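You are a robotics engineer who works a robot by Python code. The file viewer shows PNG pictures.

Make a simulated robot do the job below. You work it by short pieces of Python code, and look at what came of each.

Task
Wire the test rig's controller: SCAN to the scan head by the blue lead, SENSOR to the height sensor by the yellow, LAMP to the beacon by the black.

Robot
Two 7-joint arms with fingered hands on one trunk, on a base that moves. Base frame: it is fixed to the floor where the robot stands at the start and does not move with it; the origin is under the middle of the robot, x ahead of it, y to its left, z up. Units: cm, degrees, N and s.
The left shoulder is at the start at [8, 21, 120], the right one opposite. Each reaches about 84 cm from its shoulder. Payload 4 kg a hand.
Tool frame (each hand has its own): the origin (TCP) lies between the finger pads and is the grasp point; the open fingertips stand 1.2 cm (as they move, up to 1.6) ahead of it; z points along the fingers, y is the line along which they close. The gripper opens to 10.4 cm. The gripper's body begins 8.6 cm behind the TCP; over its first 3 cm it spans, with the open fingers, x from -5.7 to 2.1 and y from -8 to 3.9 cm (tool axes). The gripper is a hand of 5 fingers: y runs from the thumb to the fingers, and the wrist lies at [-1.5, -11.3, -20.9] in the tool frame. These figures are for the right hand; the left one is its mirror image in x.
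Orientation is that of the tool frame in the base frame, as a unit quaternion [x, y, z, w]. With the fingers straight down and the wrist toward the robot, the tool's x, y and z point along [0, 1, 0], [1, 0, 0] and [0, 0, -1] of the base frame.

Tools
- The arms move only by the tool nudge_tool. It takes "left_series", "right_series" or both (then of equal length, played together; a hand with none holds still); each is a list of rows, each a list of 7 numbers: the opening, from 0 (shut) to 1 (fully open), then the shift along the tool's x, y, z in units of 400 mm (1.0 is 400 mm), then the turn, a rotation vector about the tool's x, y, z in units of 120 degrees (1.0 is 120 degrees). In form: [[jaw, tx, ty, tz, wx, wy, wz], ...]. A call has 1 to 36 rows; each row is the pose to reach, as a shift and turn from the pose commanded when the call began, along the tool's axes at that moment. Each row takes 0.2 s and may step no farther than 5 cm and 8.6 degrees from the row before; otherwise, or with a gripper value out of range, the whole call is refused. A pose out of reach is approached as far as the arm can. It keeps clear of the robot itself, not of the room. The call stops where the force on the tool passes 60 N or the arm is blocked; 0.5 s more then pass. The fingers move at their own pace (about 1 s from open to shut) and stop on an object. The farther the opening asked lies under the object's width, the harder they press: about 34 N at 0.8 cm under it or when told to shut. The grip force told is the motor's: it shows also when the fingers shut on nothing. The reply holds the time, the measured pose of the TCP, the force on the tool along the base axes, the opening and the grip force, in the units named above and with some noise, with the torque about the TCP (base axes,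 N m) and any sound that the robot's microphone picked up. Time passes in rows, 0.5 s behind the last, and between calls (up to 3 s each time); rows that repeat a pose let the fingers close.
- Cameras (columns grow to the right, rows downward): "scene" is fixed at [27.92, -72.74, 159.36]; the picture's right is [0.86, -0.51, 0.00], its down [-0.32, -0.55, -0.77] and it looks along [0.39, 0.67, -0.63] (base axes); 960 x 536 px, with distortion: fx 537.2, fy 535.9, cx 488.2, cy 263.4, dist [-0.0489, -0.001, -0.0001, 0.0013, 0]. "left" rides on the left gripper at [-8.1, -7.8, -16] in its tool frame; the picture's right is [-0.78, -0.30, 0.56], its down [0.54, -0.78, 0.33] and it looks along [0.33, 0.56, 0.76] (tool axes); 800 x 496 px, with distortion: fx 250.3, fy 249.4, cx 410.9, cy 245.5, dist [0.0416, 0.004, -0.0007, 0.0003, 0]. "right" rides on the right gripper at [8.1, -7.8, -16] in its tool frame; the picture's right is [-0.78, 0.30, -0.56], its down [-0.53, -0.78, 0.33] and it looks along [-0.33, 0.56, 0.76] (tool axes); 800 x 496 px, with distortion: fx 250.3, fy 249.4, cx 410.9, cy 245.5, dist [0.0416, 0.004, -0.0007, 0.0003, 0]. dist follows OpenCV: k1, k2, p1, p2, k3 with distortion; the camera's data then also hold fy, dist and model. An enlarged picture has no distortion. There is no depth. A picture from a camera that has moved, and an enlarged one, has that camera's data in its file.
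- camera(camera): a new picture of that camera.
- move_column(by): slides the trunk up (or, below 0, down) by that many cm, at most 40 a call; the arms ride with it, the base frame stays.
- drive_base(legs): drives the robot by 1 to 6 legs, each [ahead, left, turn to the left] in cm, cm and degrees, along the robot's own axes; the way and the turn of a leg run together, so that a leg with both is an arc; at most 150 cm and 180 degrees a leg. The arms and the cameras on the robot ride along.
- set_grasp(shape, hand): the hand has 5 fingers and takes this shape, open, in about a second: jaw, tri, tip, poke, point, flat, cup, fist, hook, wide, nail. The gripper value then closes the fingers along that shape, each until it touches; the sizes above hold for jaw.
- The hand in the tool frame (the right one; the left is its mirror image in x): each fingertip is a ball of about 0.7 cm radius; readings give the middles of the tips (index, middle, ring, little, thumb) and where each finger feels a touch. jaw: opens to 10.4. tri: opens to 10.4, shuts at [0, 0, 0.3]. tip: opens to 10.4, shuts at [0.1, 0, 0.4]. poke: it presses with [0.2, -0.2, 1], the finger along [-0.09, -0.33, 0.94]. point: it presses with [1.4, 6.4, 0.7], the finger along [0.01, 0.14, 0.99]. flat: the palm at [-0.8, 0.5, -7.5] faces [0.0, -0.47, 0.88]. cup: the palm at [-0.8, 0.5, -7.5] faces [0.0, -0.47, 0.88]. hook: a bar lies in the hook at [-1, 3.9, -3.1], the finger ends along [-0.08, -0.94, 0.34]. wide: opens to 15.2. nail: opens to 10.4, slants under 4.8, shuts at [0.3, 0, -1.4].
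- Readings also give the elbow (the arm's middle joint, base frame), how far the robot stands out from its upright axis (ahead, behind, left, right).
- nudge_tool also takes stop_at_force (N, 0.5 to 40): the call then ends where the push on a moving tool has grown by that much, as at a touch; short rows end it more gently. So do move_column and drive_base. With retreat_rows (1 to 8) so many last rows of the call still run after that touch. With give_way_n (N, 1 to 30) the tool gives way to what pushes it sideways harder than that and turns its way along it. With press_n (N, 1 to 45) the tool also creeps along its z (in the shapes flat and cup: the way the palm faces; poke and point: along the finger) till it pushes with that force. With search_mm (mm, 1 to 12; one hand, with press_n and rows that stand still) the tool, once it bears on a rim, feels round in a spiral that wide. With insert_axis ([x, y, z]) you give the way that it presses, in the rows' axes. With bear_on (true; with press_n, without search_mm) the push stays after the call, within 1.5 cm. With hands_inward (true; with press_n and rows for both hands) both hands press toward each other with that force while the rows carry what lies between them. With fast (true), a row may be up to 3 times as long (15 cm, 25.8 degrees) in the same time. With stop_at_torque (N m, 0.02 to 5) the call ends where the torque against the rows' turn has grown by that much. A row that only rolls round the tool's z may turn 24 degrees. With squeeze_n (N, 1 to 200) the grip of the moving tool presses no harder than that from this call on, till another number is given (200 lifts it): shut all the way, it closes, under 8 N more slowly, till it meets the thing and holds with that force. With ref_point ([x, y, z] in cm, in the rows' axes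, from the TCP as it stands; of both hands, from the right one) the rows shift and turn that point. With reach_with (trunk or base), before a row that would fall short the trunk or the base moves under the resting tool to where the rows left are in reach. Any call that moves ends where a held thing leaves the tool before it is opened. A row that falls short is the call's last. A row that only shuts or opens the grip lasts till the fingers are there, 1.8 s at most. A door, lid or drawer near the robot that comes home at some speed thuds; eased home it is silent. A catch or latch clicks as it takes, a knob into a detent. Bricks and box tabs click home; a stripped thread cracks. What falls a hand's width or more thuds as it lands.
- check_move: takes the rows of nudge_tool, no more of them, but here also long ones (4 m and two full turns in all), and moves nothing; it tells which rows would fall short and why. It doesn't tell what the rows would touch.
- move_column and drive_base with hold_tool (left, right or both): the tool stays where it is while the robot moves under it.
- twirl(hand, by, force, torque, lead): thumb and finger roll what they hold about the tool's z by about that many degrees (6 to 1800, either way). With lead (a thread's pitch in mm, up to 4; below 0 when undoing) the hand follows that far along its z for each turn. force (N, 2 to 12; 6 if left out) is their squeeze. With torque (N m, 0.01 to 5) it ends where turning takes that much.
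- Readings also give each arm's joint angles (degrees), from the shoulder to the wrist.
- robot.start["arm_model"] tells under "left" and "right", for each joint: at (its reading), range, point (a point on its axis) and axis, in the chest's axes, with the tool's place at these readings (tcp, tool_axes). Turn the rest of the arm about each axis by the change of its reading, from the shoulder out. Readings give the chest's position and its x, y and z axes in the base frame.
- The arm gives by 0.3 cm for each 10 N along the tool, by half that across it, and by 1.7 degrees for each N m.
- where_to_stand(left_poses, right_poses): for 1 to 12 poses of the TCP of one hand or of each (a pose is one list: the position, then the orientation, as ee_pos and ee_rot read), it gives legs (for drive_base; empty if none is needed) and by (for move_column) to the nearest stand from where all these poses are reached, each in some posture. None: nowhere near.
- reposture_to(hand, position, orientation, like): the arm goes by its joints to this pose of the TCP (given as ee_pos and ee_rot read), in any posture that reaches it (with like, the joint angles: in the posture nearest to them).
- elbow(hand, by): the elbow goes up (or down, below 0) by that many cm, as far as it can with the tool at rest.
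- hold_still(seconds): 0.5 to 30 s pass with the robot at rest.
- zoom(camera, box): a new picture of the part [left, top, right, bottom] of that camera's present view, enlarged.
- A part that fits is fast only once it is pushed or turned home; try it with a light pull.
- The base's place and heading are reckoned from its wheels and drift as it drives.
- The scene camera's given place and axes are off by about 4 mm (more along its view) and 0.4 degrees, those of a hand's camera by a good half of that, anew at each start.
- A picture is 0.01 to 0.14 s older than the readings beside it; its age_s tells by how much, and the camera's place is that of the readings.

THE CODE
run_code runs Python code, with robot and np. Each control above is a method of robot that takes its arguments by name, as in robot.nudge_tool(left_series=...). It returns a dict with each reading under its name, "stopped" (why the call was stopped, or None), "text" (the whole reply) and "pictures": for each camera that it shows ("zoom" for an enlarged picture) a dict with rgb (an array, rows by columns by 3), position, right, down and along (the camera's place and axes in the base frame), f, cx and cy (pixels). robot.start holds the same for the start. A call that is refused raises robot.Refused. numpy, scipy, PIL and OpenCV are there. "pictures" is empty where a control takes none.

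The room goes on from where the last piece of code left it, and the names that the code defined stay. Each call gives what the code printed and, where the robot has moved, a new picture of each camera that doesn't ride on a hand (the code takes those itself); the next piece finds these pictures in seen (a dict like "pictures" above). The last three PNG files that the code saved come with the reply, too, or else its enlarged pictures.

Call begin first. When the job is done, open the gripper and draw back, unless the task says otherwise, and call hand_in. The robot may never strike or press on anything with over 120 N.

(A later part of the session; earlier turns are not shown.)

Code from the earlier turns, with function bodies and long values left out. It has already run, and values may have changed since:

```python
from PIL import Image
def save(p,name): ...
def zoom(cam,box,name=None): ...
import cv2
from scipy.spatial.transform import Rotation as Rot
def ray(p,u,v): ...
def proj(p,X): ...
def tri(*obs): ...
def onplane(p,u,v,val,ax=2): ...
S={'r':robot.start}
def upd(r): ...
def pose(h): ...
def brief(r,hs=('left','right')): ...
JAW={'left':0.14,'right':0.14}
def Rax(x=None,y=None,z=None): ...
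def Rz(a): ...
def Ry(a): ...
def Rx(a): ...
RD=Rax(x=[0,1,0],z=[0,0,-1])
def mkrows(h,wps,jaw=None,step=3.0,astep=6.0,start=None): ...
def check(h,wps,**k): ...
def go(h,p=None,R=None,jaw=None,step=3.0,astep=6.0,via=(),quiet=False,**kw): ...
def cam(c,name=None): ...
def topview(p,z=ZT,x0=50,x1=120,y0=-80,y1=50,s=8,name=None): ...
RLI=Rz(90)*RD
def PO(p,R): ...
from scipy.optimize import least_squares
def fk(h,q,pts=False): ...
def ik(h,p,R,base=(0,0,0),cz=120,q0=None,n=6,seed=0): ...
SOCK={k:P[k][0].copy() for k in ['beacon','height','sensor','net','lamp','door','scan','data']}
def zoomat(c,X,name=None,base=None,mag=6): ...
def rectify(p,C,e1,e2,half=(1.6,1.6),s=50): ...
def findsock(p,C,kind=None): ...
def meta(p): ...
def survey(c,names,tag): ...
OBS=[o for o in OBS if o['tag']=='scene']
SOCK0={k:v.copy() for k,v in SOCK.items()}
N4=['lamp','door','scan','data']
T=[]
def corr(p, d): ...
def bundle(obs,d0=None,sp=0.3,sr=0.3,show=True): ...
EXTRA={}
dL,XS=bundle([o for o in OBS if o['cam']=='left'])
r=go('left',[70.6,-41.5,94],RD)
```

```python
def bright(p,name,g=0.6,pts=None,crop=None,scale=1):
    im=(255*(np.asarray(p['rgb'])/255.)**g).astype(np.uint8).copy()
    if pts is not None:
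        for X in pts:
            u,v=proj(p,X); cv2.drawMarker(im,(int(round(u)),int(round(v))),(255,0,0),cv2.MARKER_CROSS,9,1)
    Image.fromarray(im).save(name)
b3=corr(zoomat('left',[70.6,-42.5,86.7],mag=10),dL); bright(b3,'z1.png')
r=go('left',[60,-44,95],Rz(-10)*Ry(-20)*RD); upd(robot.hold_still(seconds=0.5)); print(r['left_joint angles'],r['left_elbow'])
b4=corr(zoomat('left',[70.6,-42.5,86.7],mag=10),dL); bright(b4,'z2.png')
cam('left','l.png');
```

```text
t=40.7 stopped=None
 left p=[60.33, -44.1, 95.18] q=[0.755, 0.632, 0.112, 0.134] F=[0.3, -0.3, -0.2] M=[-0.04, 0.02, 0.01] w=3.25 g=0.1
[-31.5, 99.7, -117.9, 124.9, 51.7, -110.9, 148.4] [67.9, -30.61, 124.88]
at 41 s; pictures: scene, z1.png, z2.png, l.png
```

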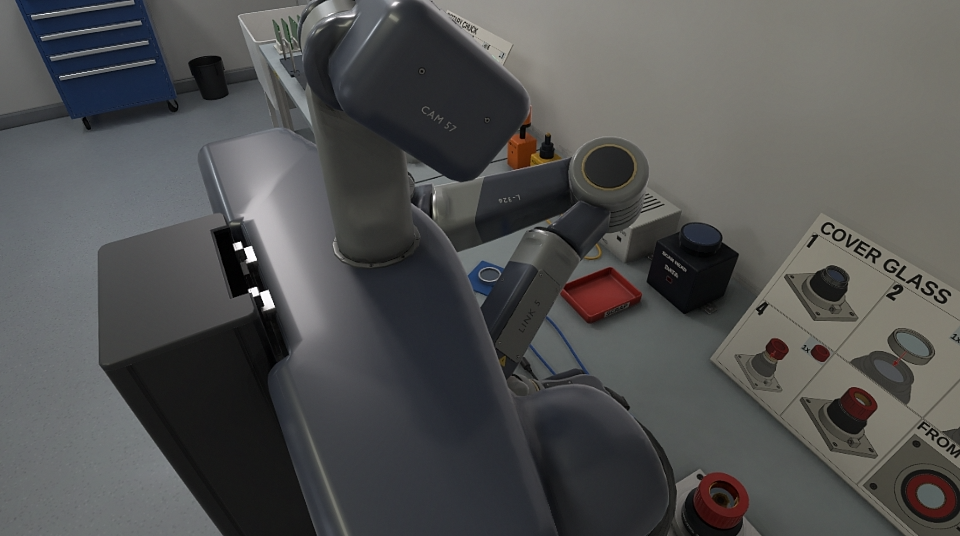

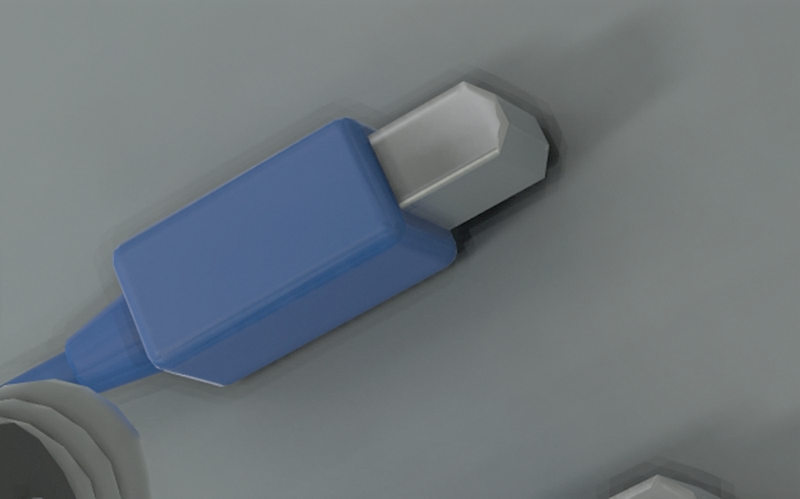

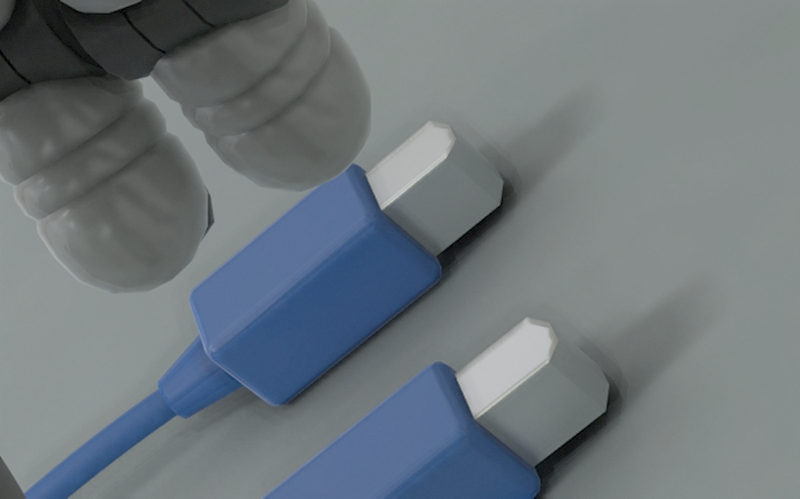

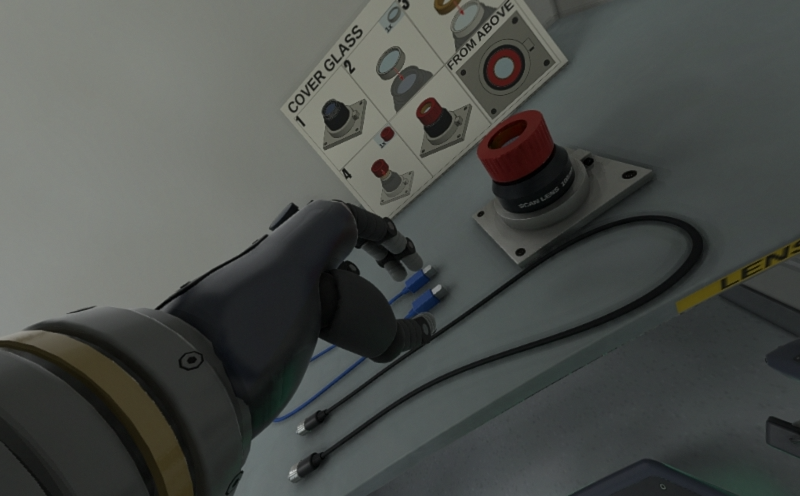

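```python
C={'nose_top_far':((464,81),(430,121)),'nose_top_near':((499,151),(449,154)),'nose_bot_near':((545,178),(501,204)),
'tip_top_far':((496,94),(447,124)),'tip_top_near':((508,122),(455,139)),'tip_bot_near':((549,146),(503,182)),
'body_top_far_front':((345,118),(355,164)),'body_top_near_front':((398,226),(378,213)),'body_bot_near_front':((457,256),(442,273)),
'body_top_far_back':((113,254),(191,297)),'body_top_near_back':((157,366),(211,359)),'body_bot_near_back':((228,387),(278,407)),'relief_end':((73,368),(168,398))}
for k,(a,b) in C.items(): print(k,tri((b3,*a),(b4,*b)))
```

```text
nose_top_far (array([ 71.51, -44.1 ,  87.15]), [0.08, 0.08])
nose_top_near (array([ 70.73, -44.13,  87.16]), [0.07, 0.07])
nose_bot_near (array([ 70.69, -44.12,  86.  ]), [0.08, 0.08])
tip_top_far (array([ 71.24, -44.31,  87.14]), [0.1, 0.1])
tip_top_near (array([ 70.96, -44.29,  87.1 ]), [0.09, 0.09])
tip_bot_near (array([ 70.93, -44.3 ,  86.06]), [0.08, 0.08])
body_top_far_front (array([ 71.77, -42.89,  87.18]), [0.05, 0.05])
body_top_near_front (array([ 70.5 , -42.97,  87.33]), [0.06, 0.06])
body_bot_near_front (array([ 70.45, -42.95,  85.92]), [0.07, 0.07])
body_top_far_back (array([ 71.72, -40.02,  87.23]), [0.07, 0.07])
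body_top_near_back (array([ 70.48, -40.02,  87.2 ]), [0.08, 0.08])
body_bot_near_back (array([ 70.37, -40.11,  85.94]), [0.09, 0.09])
relief_end (array([ 71.09, -38.91,  86.66]), [0.05, 0.05])
at 41 s; pictures: none, as the robot has not moved
```

```python
def shape(h,s):
    r=upd(robot.set_grasp(shape=s,hand=h)); JAW[h]=1.0; print(r[h+'_fingertips'],r[h+'_width']); return r
def gridview(p,C,name=None,half=(4,3),s=100,e1=(0,-1,0),e2=(-1,0,0),g=0.6,marks=()):
    C=np.array(C,float); e1=np.array(e1,float); e2=np.array(e2,float)
    im=rectify(p,C,e1,e2,half=half,s=s); im=(255*(im/255.)**g).astype(np.uint8); H,W=im.shape[:2]
    a1=int(np.argmax(abs(e1))); a2=int(np.argmax(abs(e2)))
    for v1 in np.arange(np.ceil(C[a1]-half[0]),C[a1]+half[0]):
        u=int(round(W//2+(v1-C[a1])*e1[a1]*s)); cv2.putText(im,'%d'%v1,(u-10,12),0,0.45,(255,255,0),1)
        for v2 in np.arange(np.ceil(C[a2]-half[1]),C[a2]+half[1]):
            v=int(round(H//2+(v2-C[a2])*e2[a2]*s)); cv2.drawMarker(im,(u,v),(255,255,0),cv2.MARKER_CROSS,7,1); cv2.putText(im,'%d'%v2,(2,v+4),0,0.45,(255,255,0),1)
    for X in marks:
        d=np.array(X)-C; cv2.drawMarker(im,(int(W//2+d@e1*s),int(H//2+d@e2*s)),(255,0,0),cv2.MARKER_TILTED_CROSS,9,1)
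    if name: Image.fromarray(im).save(name)
    GV.update(C=C,e1=e1,e2=e2,s=s,W=W,H=H)
    return im
GV={}
def gv(u,v): return (GV['C']+GV['e1']*(u-GV['W']//2)/GV['s']+GV['e2']*(v-GV['H']//2)/GV['s']).round(2)
r=go('left',[70.5,-38,97],RD)
shape('left','poke')
r=go('left',[71.2,-41.2,91.5],RD); r=upd(robot.hold_still(seconds=0.5)); print(r['text'])
b5=corr(zoomat('left',[71,-41.8,87],mag=5),dL); gridview(b5,[71,-42,87.3],'z1.png'); bright(b5,'z2.png')
```

```text
t=42.6 stopped=None
 left p=[70.51, -37.9, 96.78] q=[0.708, 0.706, -0.003, 0.001] F=[0.3, -0.6, -0.6] M=[-0.02, 0.01, 0.0] w=3.25 g=0.1
[[-0.12, 0.37, 0.42], [0.88, -0.27, -4.13], [2.53, -0.72, -5.1], [3.69, -0.84, -5.85], [-0.99, 0.12, -3.89]] 0.0
t=45.3 stopped=None
 left p=[71.18, -40.84, 91.52] q=[0.708, 0.707, 0.0, 0.001] F=[-0.2, -0.9, 0.4] M=[0.0, 0.02, 0.01] w=0.0 g=0.1
time: 45.8
left_ee_pos: [71.25, -41.01, 91.56]
left_ee_rot: [0.708, 0.707, 0.0, 0.001]
left_wrist_force: [0.3, 0.2, -0.4]
left_mean force: [0.08, -0.13, 0.17]
left_moment: [0.01, -0.03, -0.01]
left_width: 0.0
left_gripper_force: 0.0
left_shape: poke
left_fingertips: [[-0.24, 0.06, 0.24], [0.95, -0.42, -4.63], [2.41, -0.8, -5.47], [3.76, -0.88, -6.25], [-0.67, -0.24, -4.02]]
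left_joint angles: [1.2, 98.5, -111.5, 113.7, 54.8, -83.3, 120.2]
left_elbow: [71.32, -14.03, 124.32]
right_ee_pos: [52.83, -72.7, 39.05]
right_ee_rot: [0.704, 0.677, -0.201, -0.069]
right_wrist_force: [1.5, -0.6, -0.6]
right_mean force: [-0.16, 0.06, 0.09]
right_moment: [0.0, -0.01, 0.0]
right_width: 1.49
right_gripper_force: 0.0
right_shape: tip
right_fingertips: [[0.07, 1.39, 0.45], [-0.91, -0.33, -4.67], [-2.55, -0.68, -5.49], [-3.64, -0.81, -6.23], [-0.02, -1.5, 0.39]]
right_joint angles: [105.4, 11.2, -103.5, 22.2, 5.1, -4.3, -6.6]
right_elbow: [38.55, -64.02, 89.66]
trunk travel left (down, up): [-56.6, 27.4]
robot x, y, heading: [34.17, -37.78, -0.1]
stands out: [44.1, 27.0, 30.5, 40.1]
chest position: [34.26, -37.7, 119.02]
chest axes: [[1.0, -0.0016, -0.0018], [0.0016, 1.0, 0.0008], [0.0018, -0.0008, 1.0]]
at 46 s; pictures: scene, z1.png, z2.png
```

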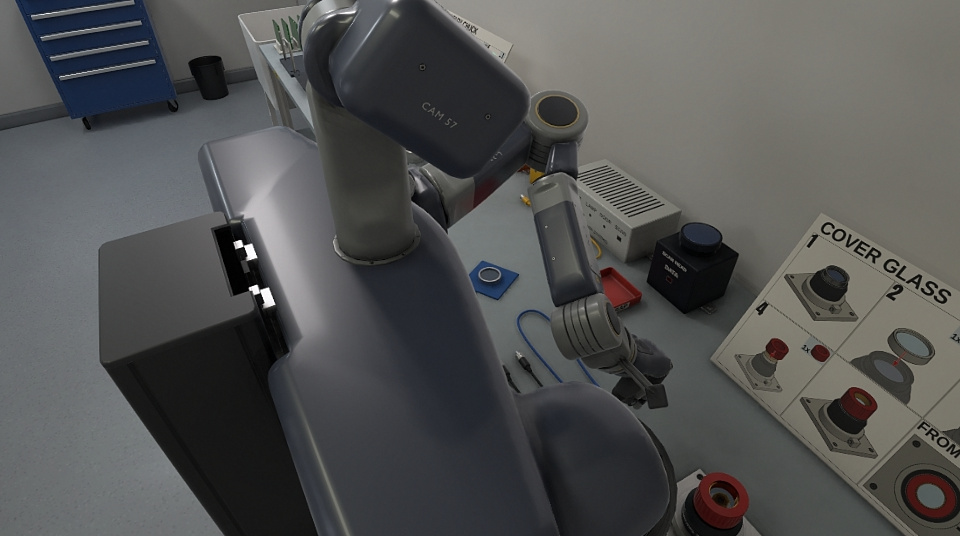

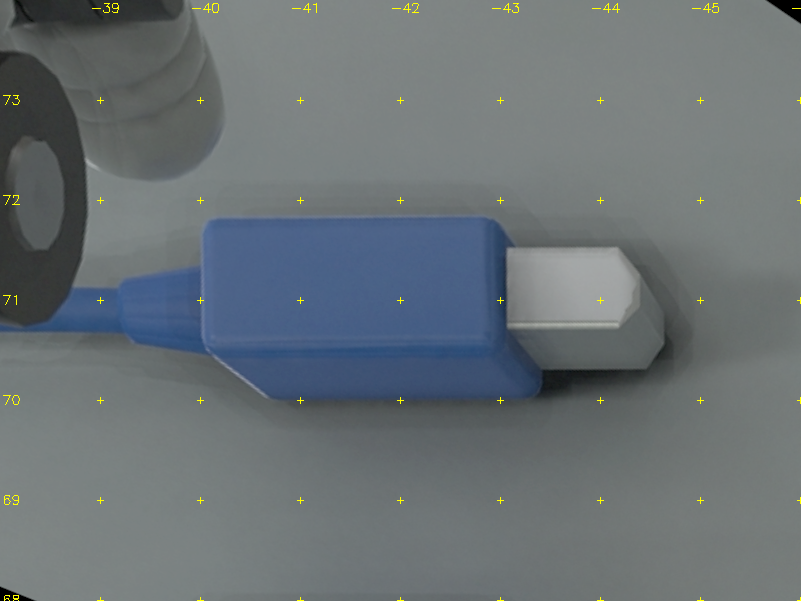

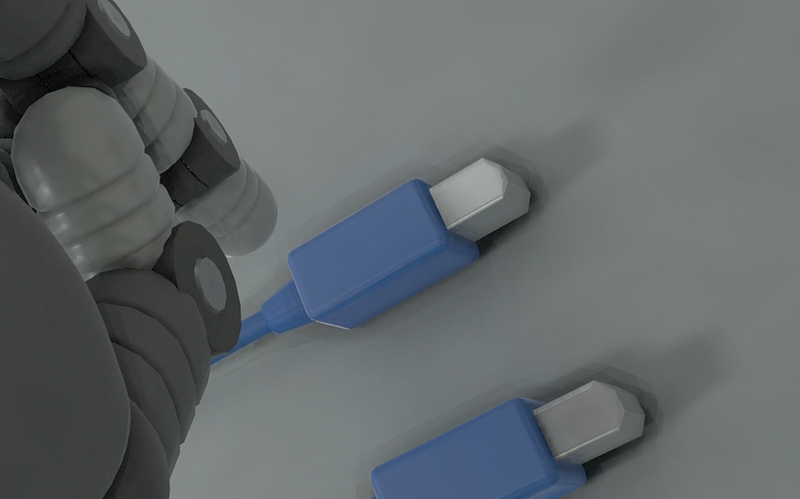

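```python
def settle(t=0.5): return upd(robot.hold_still(seconds=t))
def fine(h,p,R,tol=0.07,n=3,step=1.5,**kw):
    for i in range(n):
        p0,R0=pose(h)
        if np.linalg.norm(p0-np.array(p))<tol and np.degrees((R0.inv()*R).magnitude())<0.4: break
        r=go(h,p,R,step=step,astep=4,quiet=True,**kw)
        if r['stopped']: print('STOPPED',r['stopped']); break
        settle()
    brief(S['r'],(h,))
def touchinfo(r):
    for l in r['text'].split('\n'):
        if 'touch' in l or 'sound' in l or 'feel' in l: print('  ..',l)
fine('left',[71.32,-41.36,89.0],RD)
r=go('left',[71.32,-41.36,87.8],RD,step=0.05,stop_at_force=1.5); touchinfo(r)
r=settle(); print(r['left_ee_pos'],r['left_mean force'],r['left_fingertips'][0])
b6=corr(zoomat('left',[71,-41.8,87],mag=5),dL); bright(b6,'z2.png')
```

```text
t=49.2 stopped=None
 left p=[71.26, -41.41, 88.96] q=[0.706, 0.708, 0.0, 0.002] F=[0.2, -0.1, 0.2] M=[0.0, -0.01, 0.02] w=0.0 g=0.1
t=51.3 stopped=stopped in row 8 (left hand): the force on the tool changed by as much as was asked; the commanded pose now lies on the row's line, as far along as the tool got
 left p=[71.39, -41.45, 88.75] q=[0.706, 0.708, 0.0, 0.002] F=[-1.2, 0.1, 0.5] M=[-0.02, 0.02, -0.01] w=0.0 g=0.0
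  >> ["stopped in row 8 (left hand): the force on the tool changed by as much as was asked; the commanded pose now lies on the row's line, as far along as the tool got"]
[71.38, -41.45, 88.73] [0.24, -0.31, 0.3] [-0.24, -0.04, 0.4]
at 52 s; pictures: scene, z2.png
```

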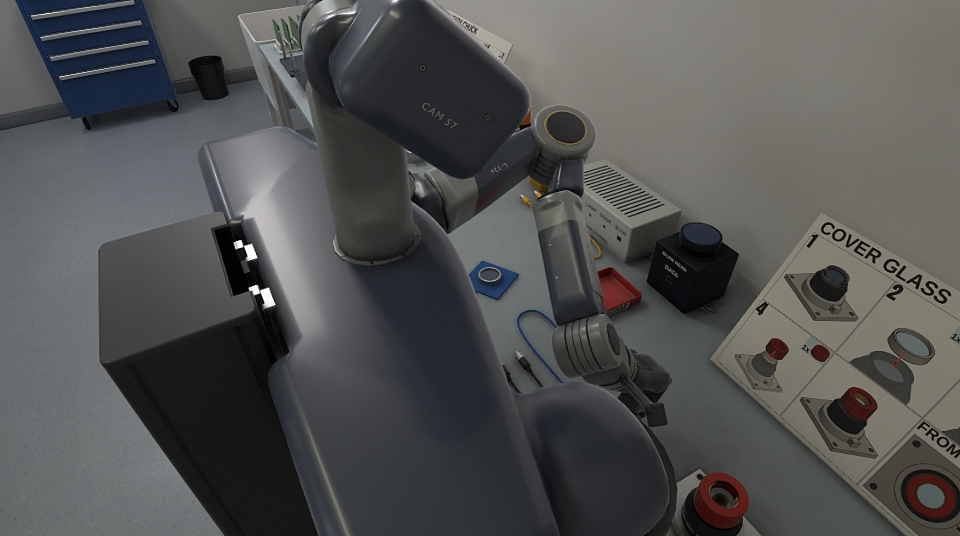

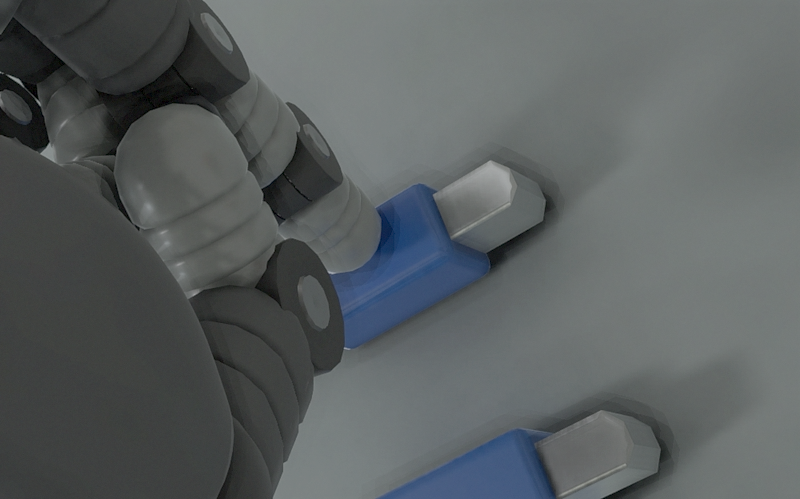

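```python
def rel(h,d,n=1,hold=0,R=None,**kw):
    p0,R0=pose(h); t=R0.inv().apply(np.array(d,float))/40
    w=np.zeros(3) if R is None else np.degrees((R0.inv()*R*R0).as_rotvec())/120
    rows=[[JAW[h]]+[float(x) for x in t*(i+1)/n]+[float(x) for x in w*(i+1)/n] for i in range(n)]
    rows+=[rows[-1]]*hold
    return upd(robot.nudge_tool(**{h+'_series':rows},**kw))
def st(h,r=None):
    r=r or S['r']; t=[l for l in r['text'].split('\n') if ('touch' in l or 'sound' in l or 'heard' in l or 'stopped' in l)]
    print('p',r[h+'_ee_pos'],'F',r.get(h+'_mean force',r[h+'_wrist_force']),'w',r[h+'_width'],'g',r[h+'_gripper_force'],t)
for i in range(9):
    r=rel('left',[0,0,-0.08],hold=4); st('left',r)
    if r['left_mean force'][2]>1.5: break
print(r['left_fingertips'][0])
```

```text
p [71.38, -41.5, 88.71] F [-0.08, 0.06, 0.82] w 0.0 g 0.0 ['left_touch: [[-0.53, 0.27, 1.05], -, -, -, -]']
p [71.41, -41.5, 88.71] F [-0.02, -0.05, 4.73] w 0.0 g 0.0 ['left_touch: [[-0.47, 0.35, 1.12], -, -, -, -]']
[-0.2, 0.18, 0.22]
at 55 s; pictures: scene
```

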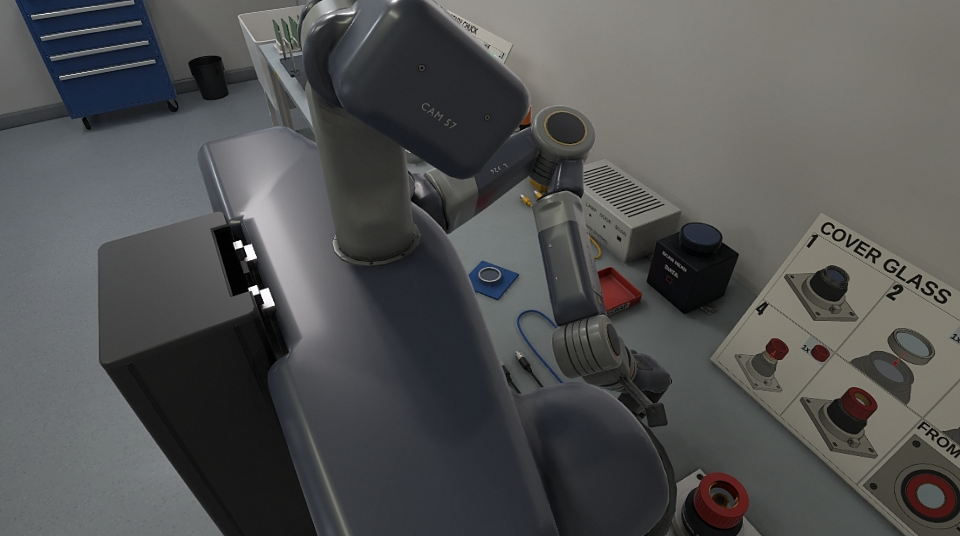

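```python
r=rel('left',[1.0,0,0],n=10,hold=2,press_n=3); st('left',r); print(r['left_fingertips'][0])
b6=corr(zoomat('left',[71.5,-41.8,87],mag=5),dL); bright(b6,'z2.png')
```

```text
p [72.46, -41.33, 88.48] F [-0.03, 0.06, 2.5] w 0.0 g 0.0 ['left_touch: [[-0.13, -0.35, 0.78], -, -, -, -]']
[-0.28, -0.11, 0.16]
at 58 s; pictures: scene, z2.png
```

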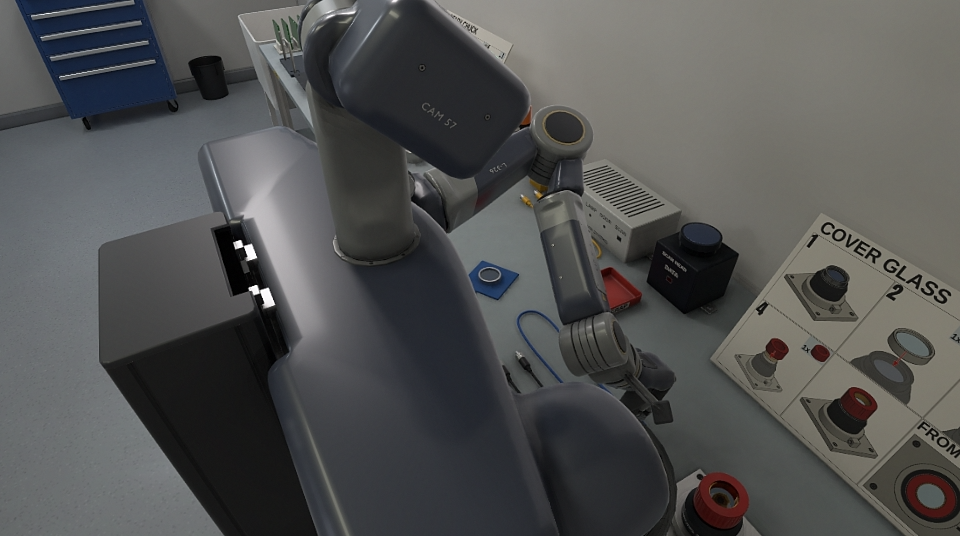

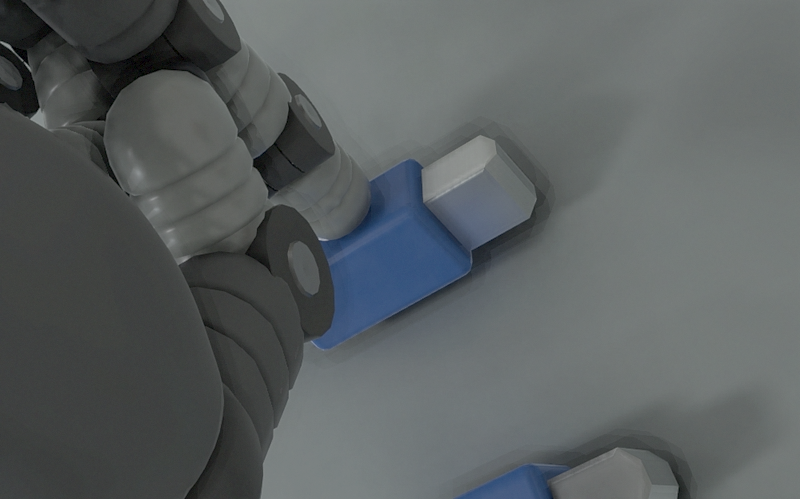

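```python
r=rel('left',[1.1,0,0],n=11,hold=2,press_n=2.5); st('left',r); print(r['left_fingertips'][0])
b6=corr(zoomat('left',[72,-41.8,87],mag=5),dL); bright(b6,'z2.png')
```

```text
p [73.15, -41.36, 87.51] F [0.04, 0.27, 0.04] w 0.0 g 0.0 []
[-0.28, 0.12, 0.33]
at 61 s; pictures: scene, z2.png
```

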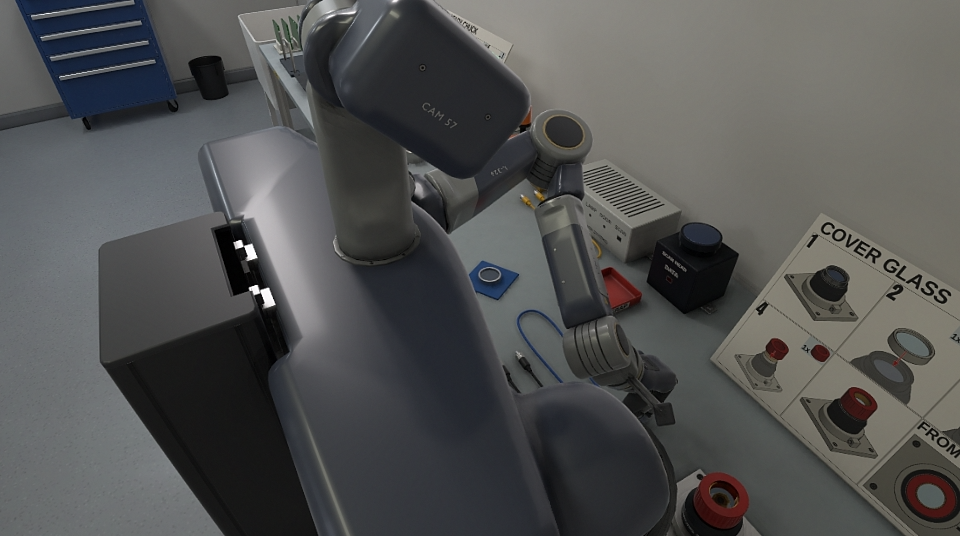

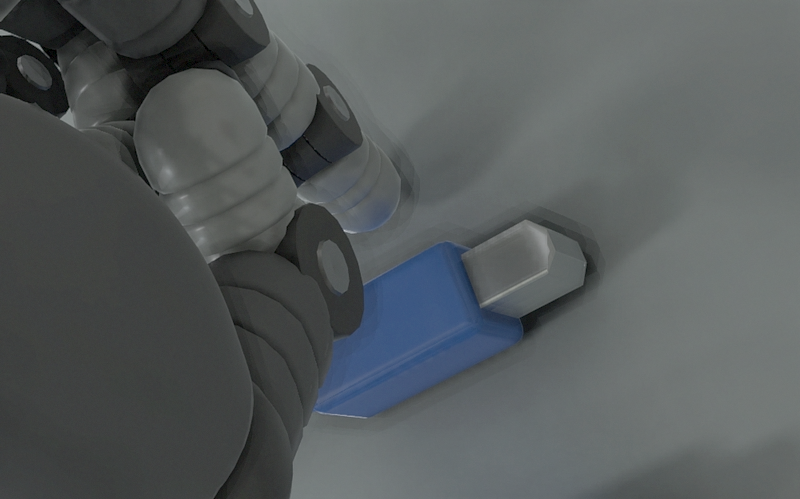

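```python
for i in range(10):
    r=rel('left',[0,0,-0.08],hold=4); st('left',r)
    if r['left_mean force'][2]>1.5: break
print(r['left_fingertips'][0])
b6=corr(zoomat('left',[72,-41.8,87],mag=5),dL); bright(b6,'z2.png')
rel('left',[0,0,4],n=3,hold=3)
b5=corr(zoomat('left',[71,-41.8,87],mag=5),dL); gridview(b5,[71,-42,87.3],'z1.png');
```

```text
p [73.11, -41.28, 87.43] F [-0.03, 0.02, -0.06] w 0.0 g 0.0 []
p [73.09, -41.34, 87.24] F [-0.02, 0.05, -0.04] w 0.0 g 0.0 []
p [73.17, -41.25, 87.19] F [-0.02, -0.21, -0.13] w 0.0 g 0.1 []
p [73.18, -41.27, 87.14] F [-0.09, -0.07, 0.17] w 0.0 g 0.0 []
p [73.23, -41.25, 87.13] F [0.52, 0.31, 0.6] w 0.0 g 0.0 ['left_touch: [[-0.43, 0.37, 1.1], -, -, -, -]']
p [73.2, -41.28, 87.1] F [-0.38, 0.1, 0.74] w 0.0 g 0.0 ['left_touch: [[-0.5, 0.26, 1.08], -, -, -, -]']
p [73.26, -41.36, 87.08] F [-0.77, 0.33, 3.24] w 0.0 g 0.1 ['left_touch: [[-0.6, 0.33, 1.13], -, -, -, -]']
[-0.2, -0.1, 0.32]
at 70 s; pictures: scene, z2.png, z1.png
```

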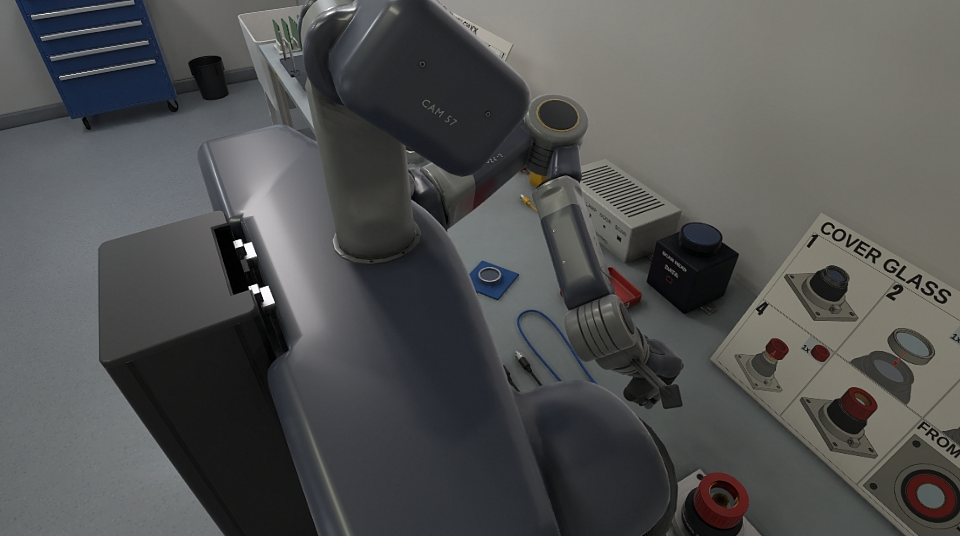

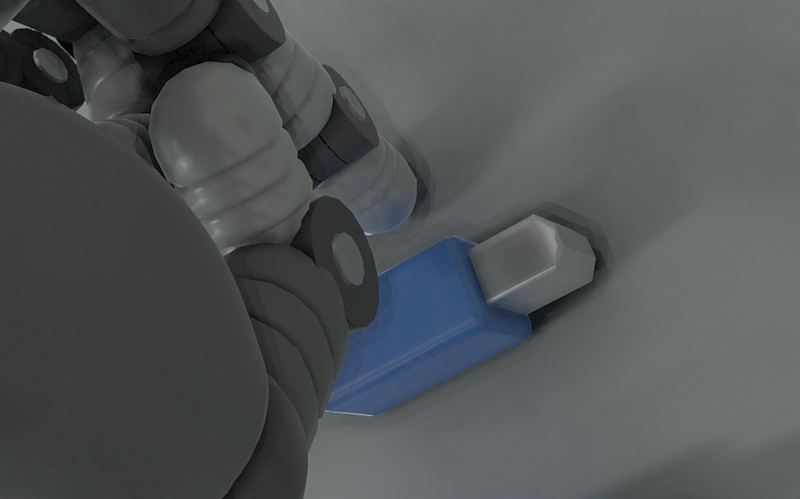

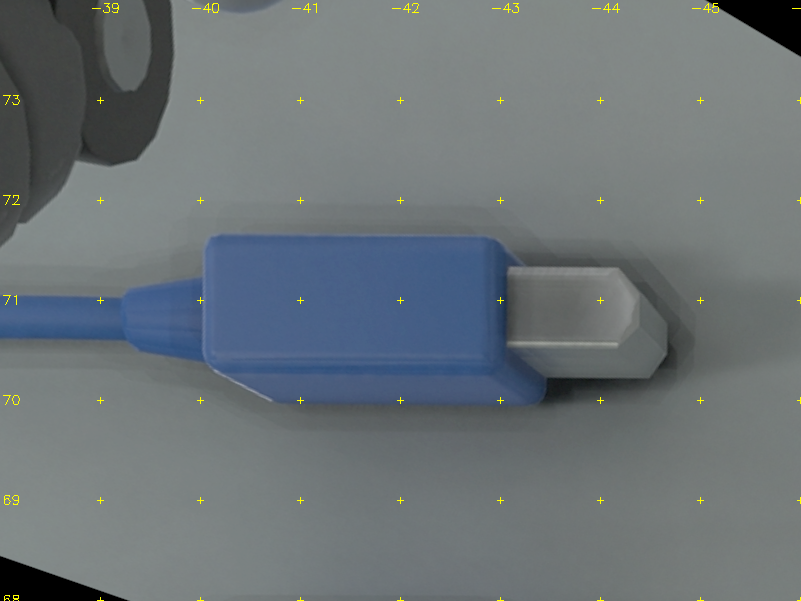

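```python
def bundle(obs,tz=None,sp=0.3,sr=0.3,show=True):
    names=sorted({o['name'] for o in obs}); X0=np.array([SOCK[k] if k in SOCK else EXTRA[k] for k in names])
    zc_=np.array([0.56,0.33,0.76]) if obs[0]['cam']=='left' else np.array([-0.56,0.33,0.76])
    def res(v):
        d=v[:6]; X=v[6:].reshape(-1,3); out=[]
        for o in obs:
            p=corr(o['p'],d); Xk=X[names.index(o['name'])]; dist=np.linalg.norm(Xk-p['position'])
            oo,dd=ray(p,*o['uv']); e=(Xk-oo)-dd*((Xk-oo)@dd); out+=list(e/(0.03+0.001*dist))
        return np.r_[out,d[:3]/sp,np.degrees(d[3:])/sr,0 if tz is None else (d[:3]@zc_-tz)/0.03]
    s=least_squares(res,np.r_[np.zeros(6),X0.ravel()],loss='soft_l1'); C=np.linalg.inv(s.jac.T@s.jac); sd=np.sqrt(np.diag(C))
    d=s.x[:6]; X=s.x[6:].reshape(-1,3)
    if show:
        print('cam',d[:3].round(2),np.degrees(d[3:]).round(2),'sd',sd[:3].round(2),np.degrees(sd[3:6]).round(2))
        for i,k in enumerate(names): print(k,X[i].round(2),sd[6+3*i:9+3*i].round(2))
        e=np.linalg.norm(s.fun[:-7].reshape(-1,3),axis=1); print([(o['tag'],o['name'],round(float(x),1)) for o,x in zip(obs,e)])
    return d,dict(zip(names,X))
dL,XS=bundle([o for o in OBS if o['cam']=='left'],tz=-0.17)
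for k in XS: SOCK[k]=XS[k].copy()
fine('left',[70.95,-41.35,89.3],RD)
b5=corr(zoomat('left',[71,-41.8,87],mag=5),dL); gridview(b5,[71,-42,87.55],'z1.png');
print(S['r']['left_fingertips'][0])
```

```text
cam [ 0.07 -0.11 -0.23] [0.01 0.11 0.17] sd [0.08 0.08 0.05] [0.14 0.16 0.16]
data [ 96.65 -22.37  91.19] [0.06 0.05 0.14]
door [97.09 -2.43 91.22] [0.06 0.09 0.15]
lamp [97.26  2.73 91.12] [0.09 0.11 0.18]
scan [96.97 -7.42 91.22] [0.06 0.07 0.14]
[('a', 'lamp', 0.1), ('a', 'door', 1.6), ('a', 'scan', 1.5), ('a', 'data', 0.8), ('b', 'door', 1.1), ('b', 'scan', 0.9), ('b', 'data', 0.8), ('c', 'lamp', 0.1), ('c', 'door', 0.2), ('c', 'scan', 0.2), ('c', 'data', 0.2), ('d', 'lamp', 0.2), ('d', 'door', 0.9), ('d', 'scan', 1.1), ('e', 'door', 2.7), ('e', 'scan', 2.9), ('f', 'door', 0.8), ('f', 'scan', 0.7), ('f', 'data', 0.8), ('g', 'lamp', 0.2), ('g', 'door', 0.3), ('g', 'scan', 0.4), ('g', 'data', 0.6)]
t=73.3 stopped=None
 left p=[71.03, -41.25, 89.21] q=[0.706, 0.709, -0.003, -0.003] F=[0.6, -0.8, 0.0] M=[-0.01, -0.02, 0.01] w=0.0 g=0.0
[-0.26, -0.16, 0.27]
at 73 s; pictures: scene, z1.png
```

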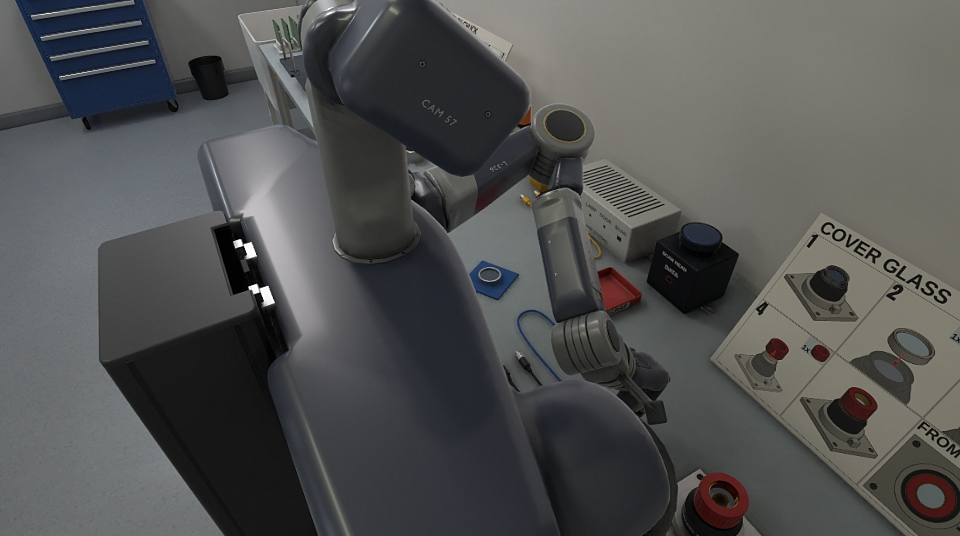

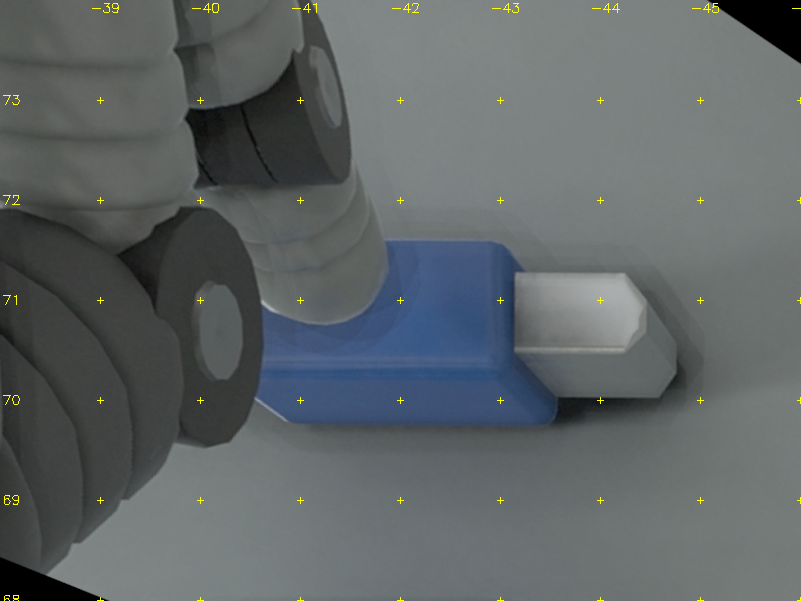

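```python
fine('left',[70.72,-41.2,88.95],RD)
for i in range(9):
    r=rel('left',[0,0,-0.07],hold=3); st('left',r)
    if r['left_mean force'][2]>1.5: break
r=rel('left',[2.8,0,0],n=10,hold=3); st('left',r)
b6=corr(zoomat('left',[72,-41.8,87],mag=5),dL); bright(b6,'z2.png')
```

```text
t=76.4 stopped=None
 left p=[70.89, -41.14, 88.94] q=[0.708, 0.707, 0.0, -0.001] F=[-0.5, 0.3, 1.0] M=[0.02, -0.01, -0.03] w=0.0 g=0.0
p [70.89, -41.14, 88.94] F [-0.24, -0.15, 0.02] w 0.0 g 0.1 []
p [70.79, -41.21, 88.99] F [0.27, 0.0, -0.13] w 0.0 g 0.2 []
p [70.67, -41.17, 88.75] F [0.07, -0.06, -0.1] w 0.0 g 0.1 []
p [70.68, -41.18, 88.7] F [-0.11, -0.18, -0.05] w 0.0 g 0.1 []
p [70.91, -41.34, 88.66] F [-0.11, 0.13, 0.49] w 0.0 g 0.1 ['left_touch: [[-0.57, 0.35, 1.18], -, -, -, -]']
p [70.93, -41.31, 88.65] F [0.04, -0.55, 2.73] w 0.0 g 0.1 ['left_touch: [[-0.46, 0.3, 1.1], -, -, -, -]']
p [73.69, -41.11, 88.58] F [-0.15, -0.28, -0.42] w 0.0 g 0.1 []
at 85 s; pictures: scene, z2.png
```

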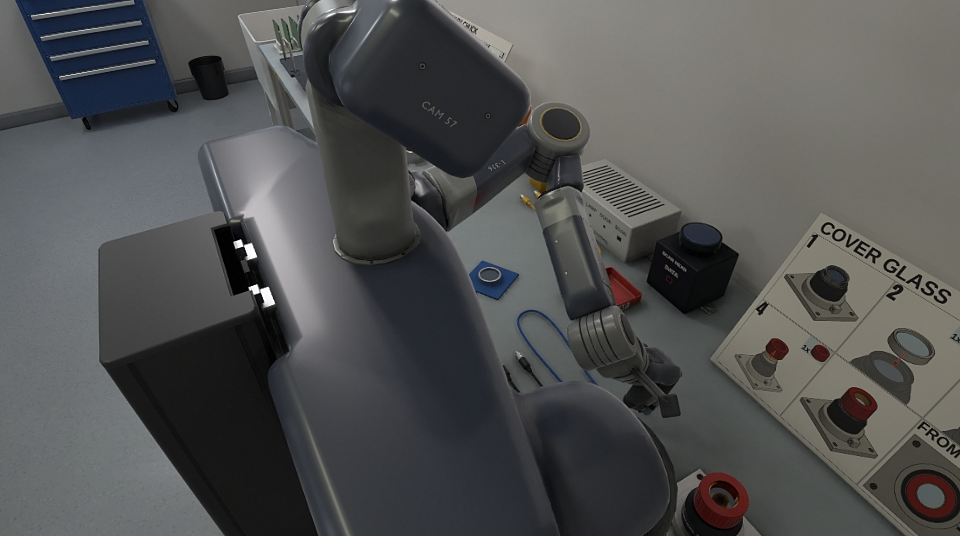

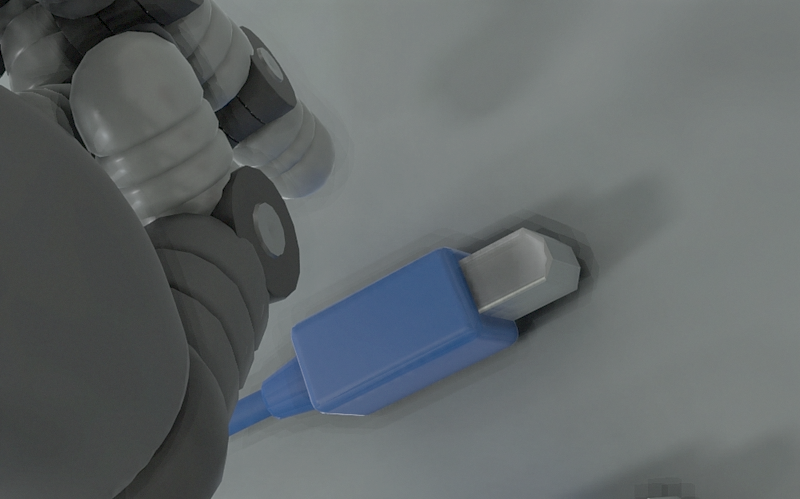

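```python
rel('left',[0,0,0.7],hold=1)
fine('left',[70.6,-41.2,89.2],RD,tol=0.12)
b5=corr(zoomat('left',[71,-41.8,87],mag=5),dL); gridview(b5,[71,-42,87.55],'z1.png');
```

```text
t=89.3 stopped=None
 left p=[70.65, -41.22, 89.2] q=[0.708, 0.707, 0.001, 0.001] F=[-0.4, 0.3, -0.4] M=[-0.01, 0.01, 0.02] w=0.0 g=0.1
at 89 s; pictures: scene, z1.png
```

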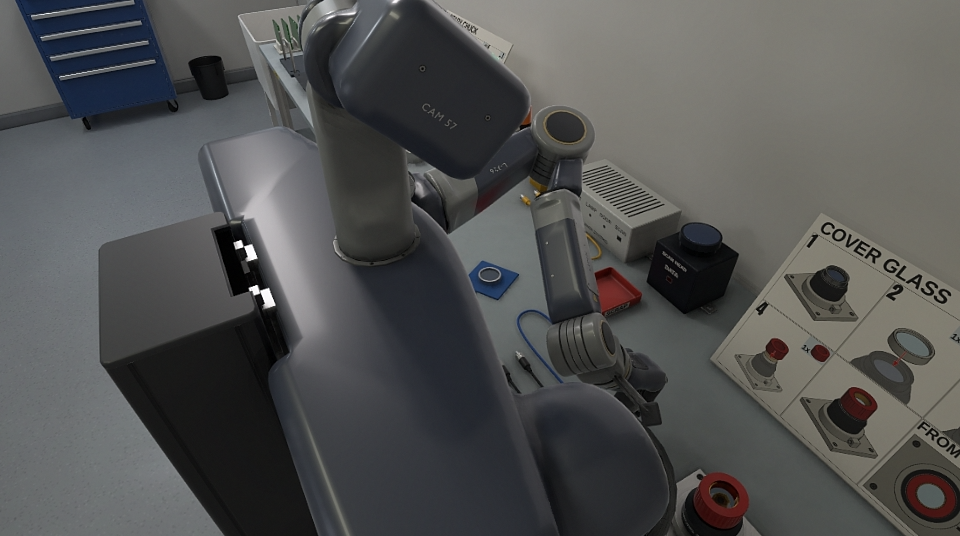

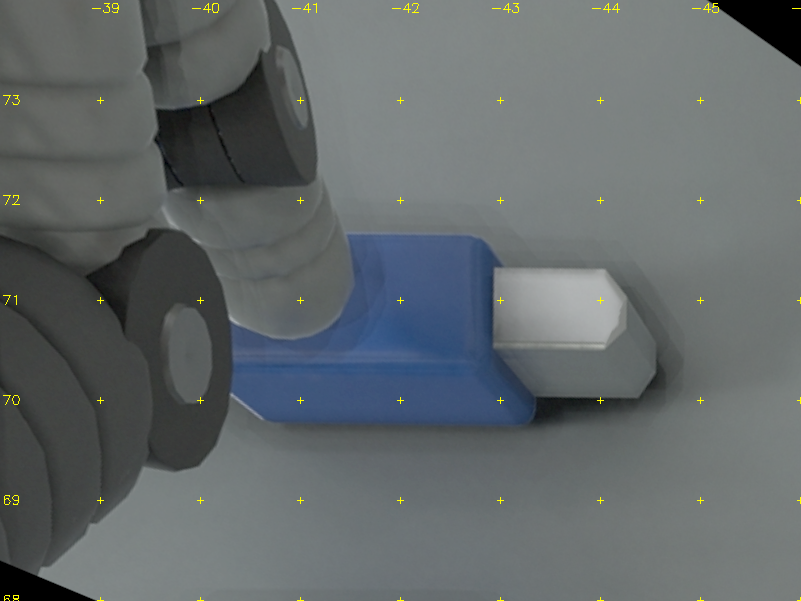

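```python
def tile(ps,name,cols=3,size=(400,250),g=0.6):
    ims=[cv2.resize((255*(np.asarray(p['rgb'] if isinstance(p,dict) else p)/255.)**g).astype(np.uint8),size,interpolation=cv2.INTER_AREA) for p in ps]
    for i,im in enumerate(ims): cv2.putText(im,str(i),(4,16),0,0.6,(255,255,0),2)
    while len(ims)%cols: ims.append(np.zeros_like(ims[0]))
    Image.fromarray(np.vstack([np.hstack(ims[i:i+cols]) for i in range(0,len(ims),cols)])).save(name)
rel('left',[0,0,-0.4],hold=2)
for i in range(9):
    r=rel('left',[0,0,-0.07],hold=3); st('left',r)
    if r['left_mean force'][2]>1.8: break
ps=[]
for i in range(6):
    r=rel('left',[0.3,0,0],hold=2); st('left',r); print('   ',r['left_fingertips'][0])
    ps.append(zoomat('left',[72,-42.3,87],mag=8))
tile(ps,'t.png')
```

```text
p [70.65, -41.0, 88.68] F [-0.26, 0.07, 0.64] w 0.0 g 0.1 ['left_touch: [[-0.52, 0.31, 1.08], -, -, -, -]']
p [70.46, -41.18, 88.75] F [-0.07, 0.06, 1.32] w 0.0 g 0.1 ['left_touch: [[-0.56, 0.39, 1.11], -, -, -, -]']
p [70.5, -41.19, 88.73] F [0.27, 0.41, 3.76] w 0.0 g 0.2 ['left_touch: [[-0.53, 0.34, 1.13], -, -, -, -]']
p [70.77, -41.15, 88.65] F [-0.42, 0.17, 1.62] w 0.0 g 0.0 ['left_touch: [[-0.43, 0.29, 1.15], -, -, -, -]']
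    [-0.11, -0.01, 0.25]
p [71.07, -41.36, 88.61] F [-0.01, 0.12, 0.77] w 0.0 g 0.1 ['left_touch: [[-0.5, 0.25, 1.08], -, -, -, -]']
    [-0.16, -0.14, 0.27]
p [71.4, -41.26, 88.72] F [0.26, -0.21, 2.22] w 0.0 g 0.1 ['left_touch: [[-0.41, 0.2, 1.01], -, -, -, -]']
    [-0.25, 0.11, 0.29]
p [71.58, -41.13, 88.64] F [-0.03, 0.23, -0.01] w 0.0 g 0.0 []
    [-0.25, 0.11, 0.29]
p [71.89, -41.2, 88.65] F [-0.24, -0.28, -0.12] w 0.0 g 0.1 []
    [-0.24, 0.02, 0.28]
p [72.24, -41.29, 88.77] F [-0.23, 0.3, -0.17] w 0.0 g 0.1 []
    [-0.24, 0.02, 0.28]
at 98 s; pictures: scene, t.png
```

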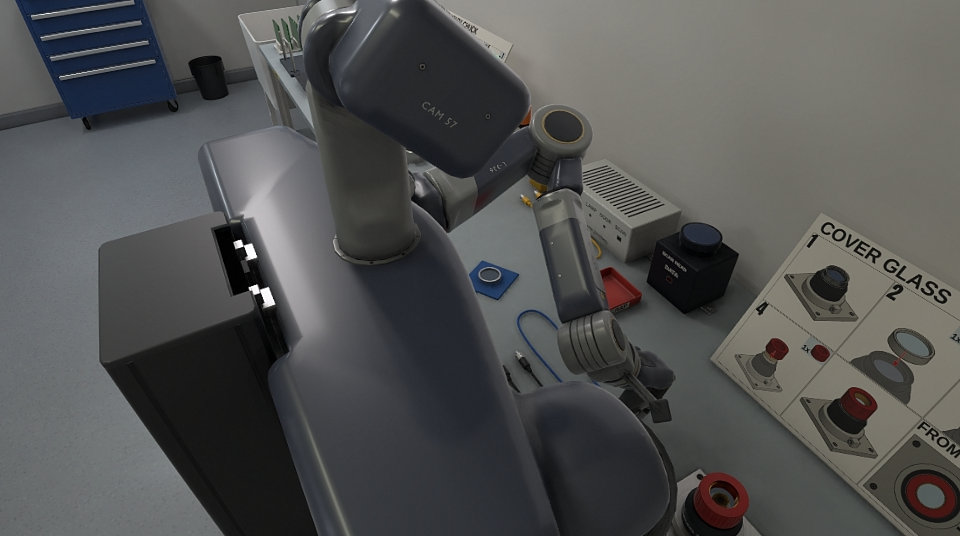

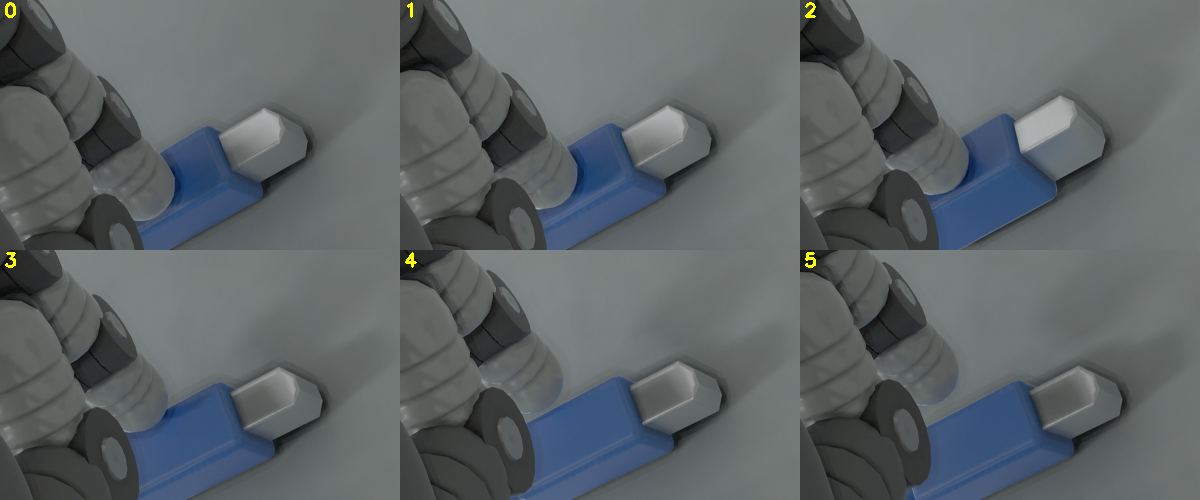

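```python
rel('left',[0,0,1.5],hold=1)
RP=Ry(-25)*RD
ball=np.array([-0.23,0,0.3])
fine('left',np.array([70.9,-41.6,89.0])-RP.apply(ball),RP,tol=0.12); print(S['r']['left_joint angles'])
b5=corr(zoomat('left',[71,-41.8,87],mag=5),dL); gridview(b5,[71,-42,87.55],'z1.png');
```

```text
t=103.6 stopped=None
 left p=[70.67, -41.42, 89.32] q=[0.69, 0.691, 0.154, 0.151] F=[0.6, 0.9, -0.8] M=[-0.02, 0.03, 0.0] w=0.0 g=0.0
[-16.6, 88.4, -127.3, 113.6, 32.2, -106.5, 142.9]
at 104 s; pictures: scene, z1.png
```

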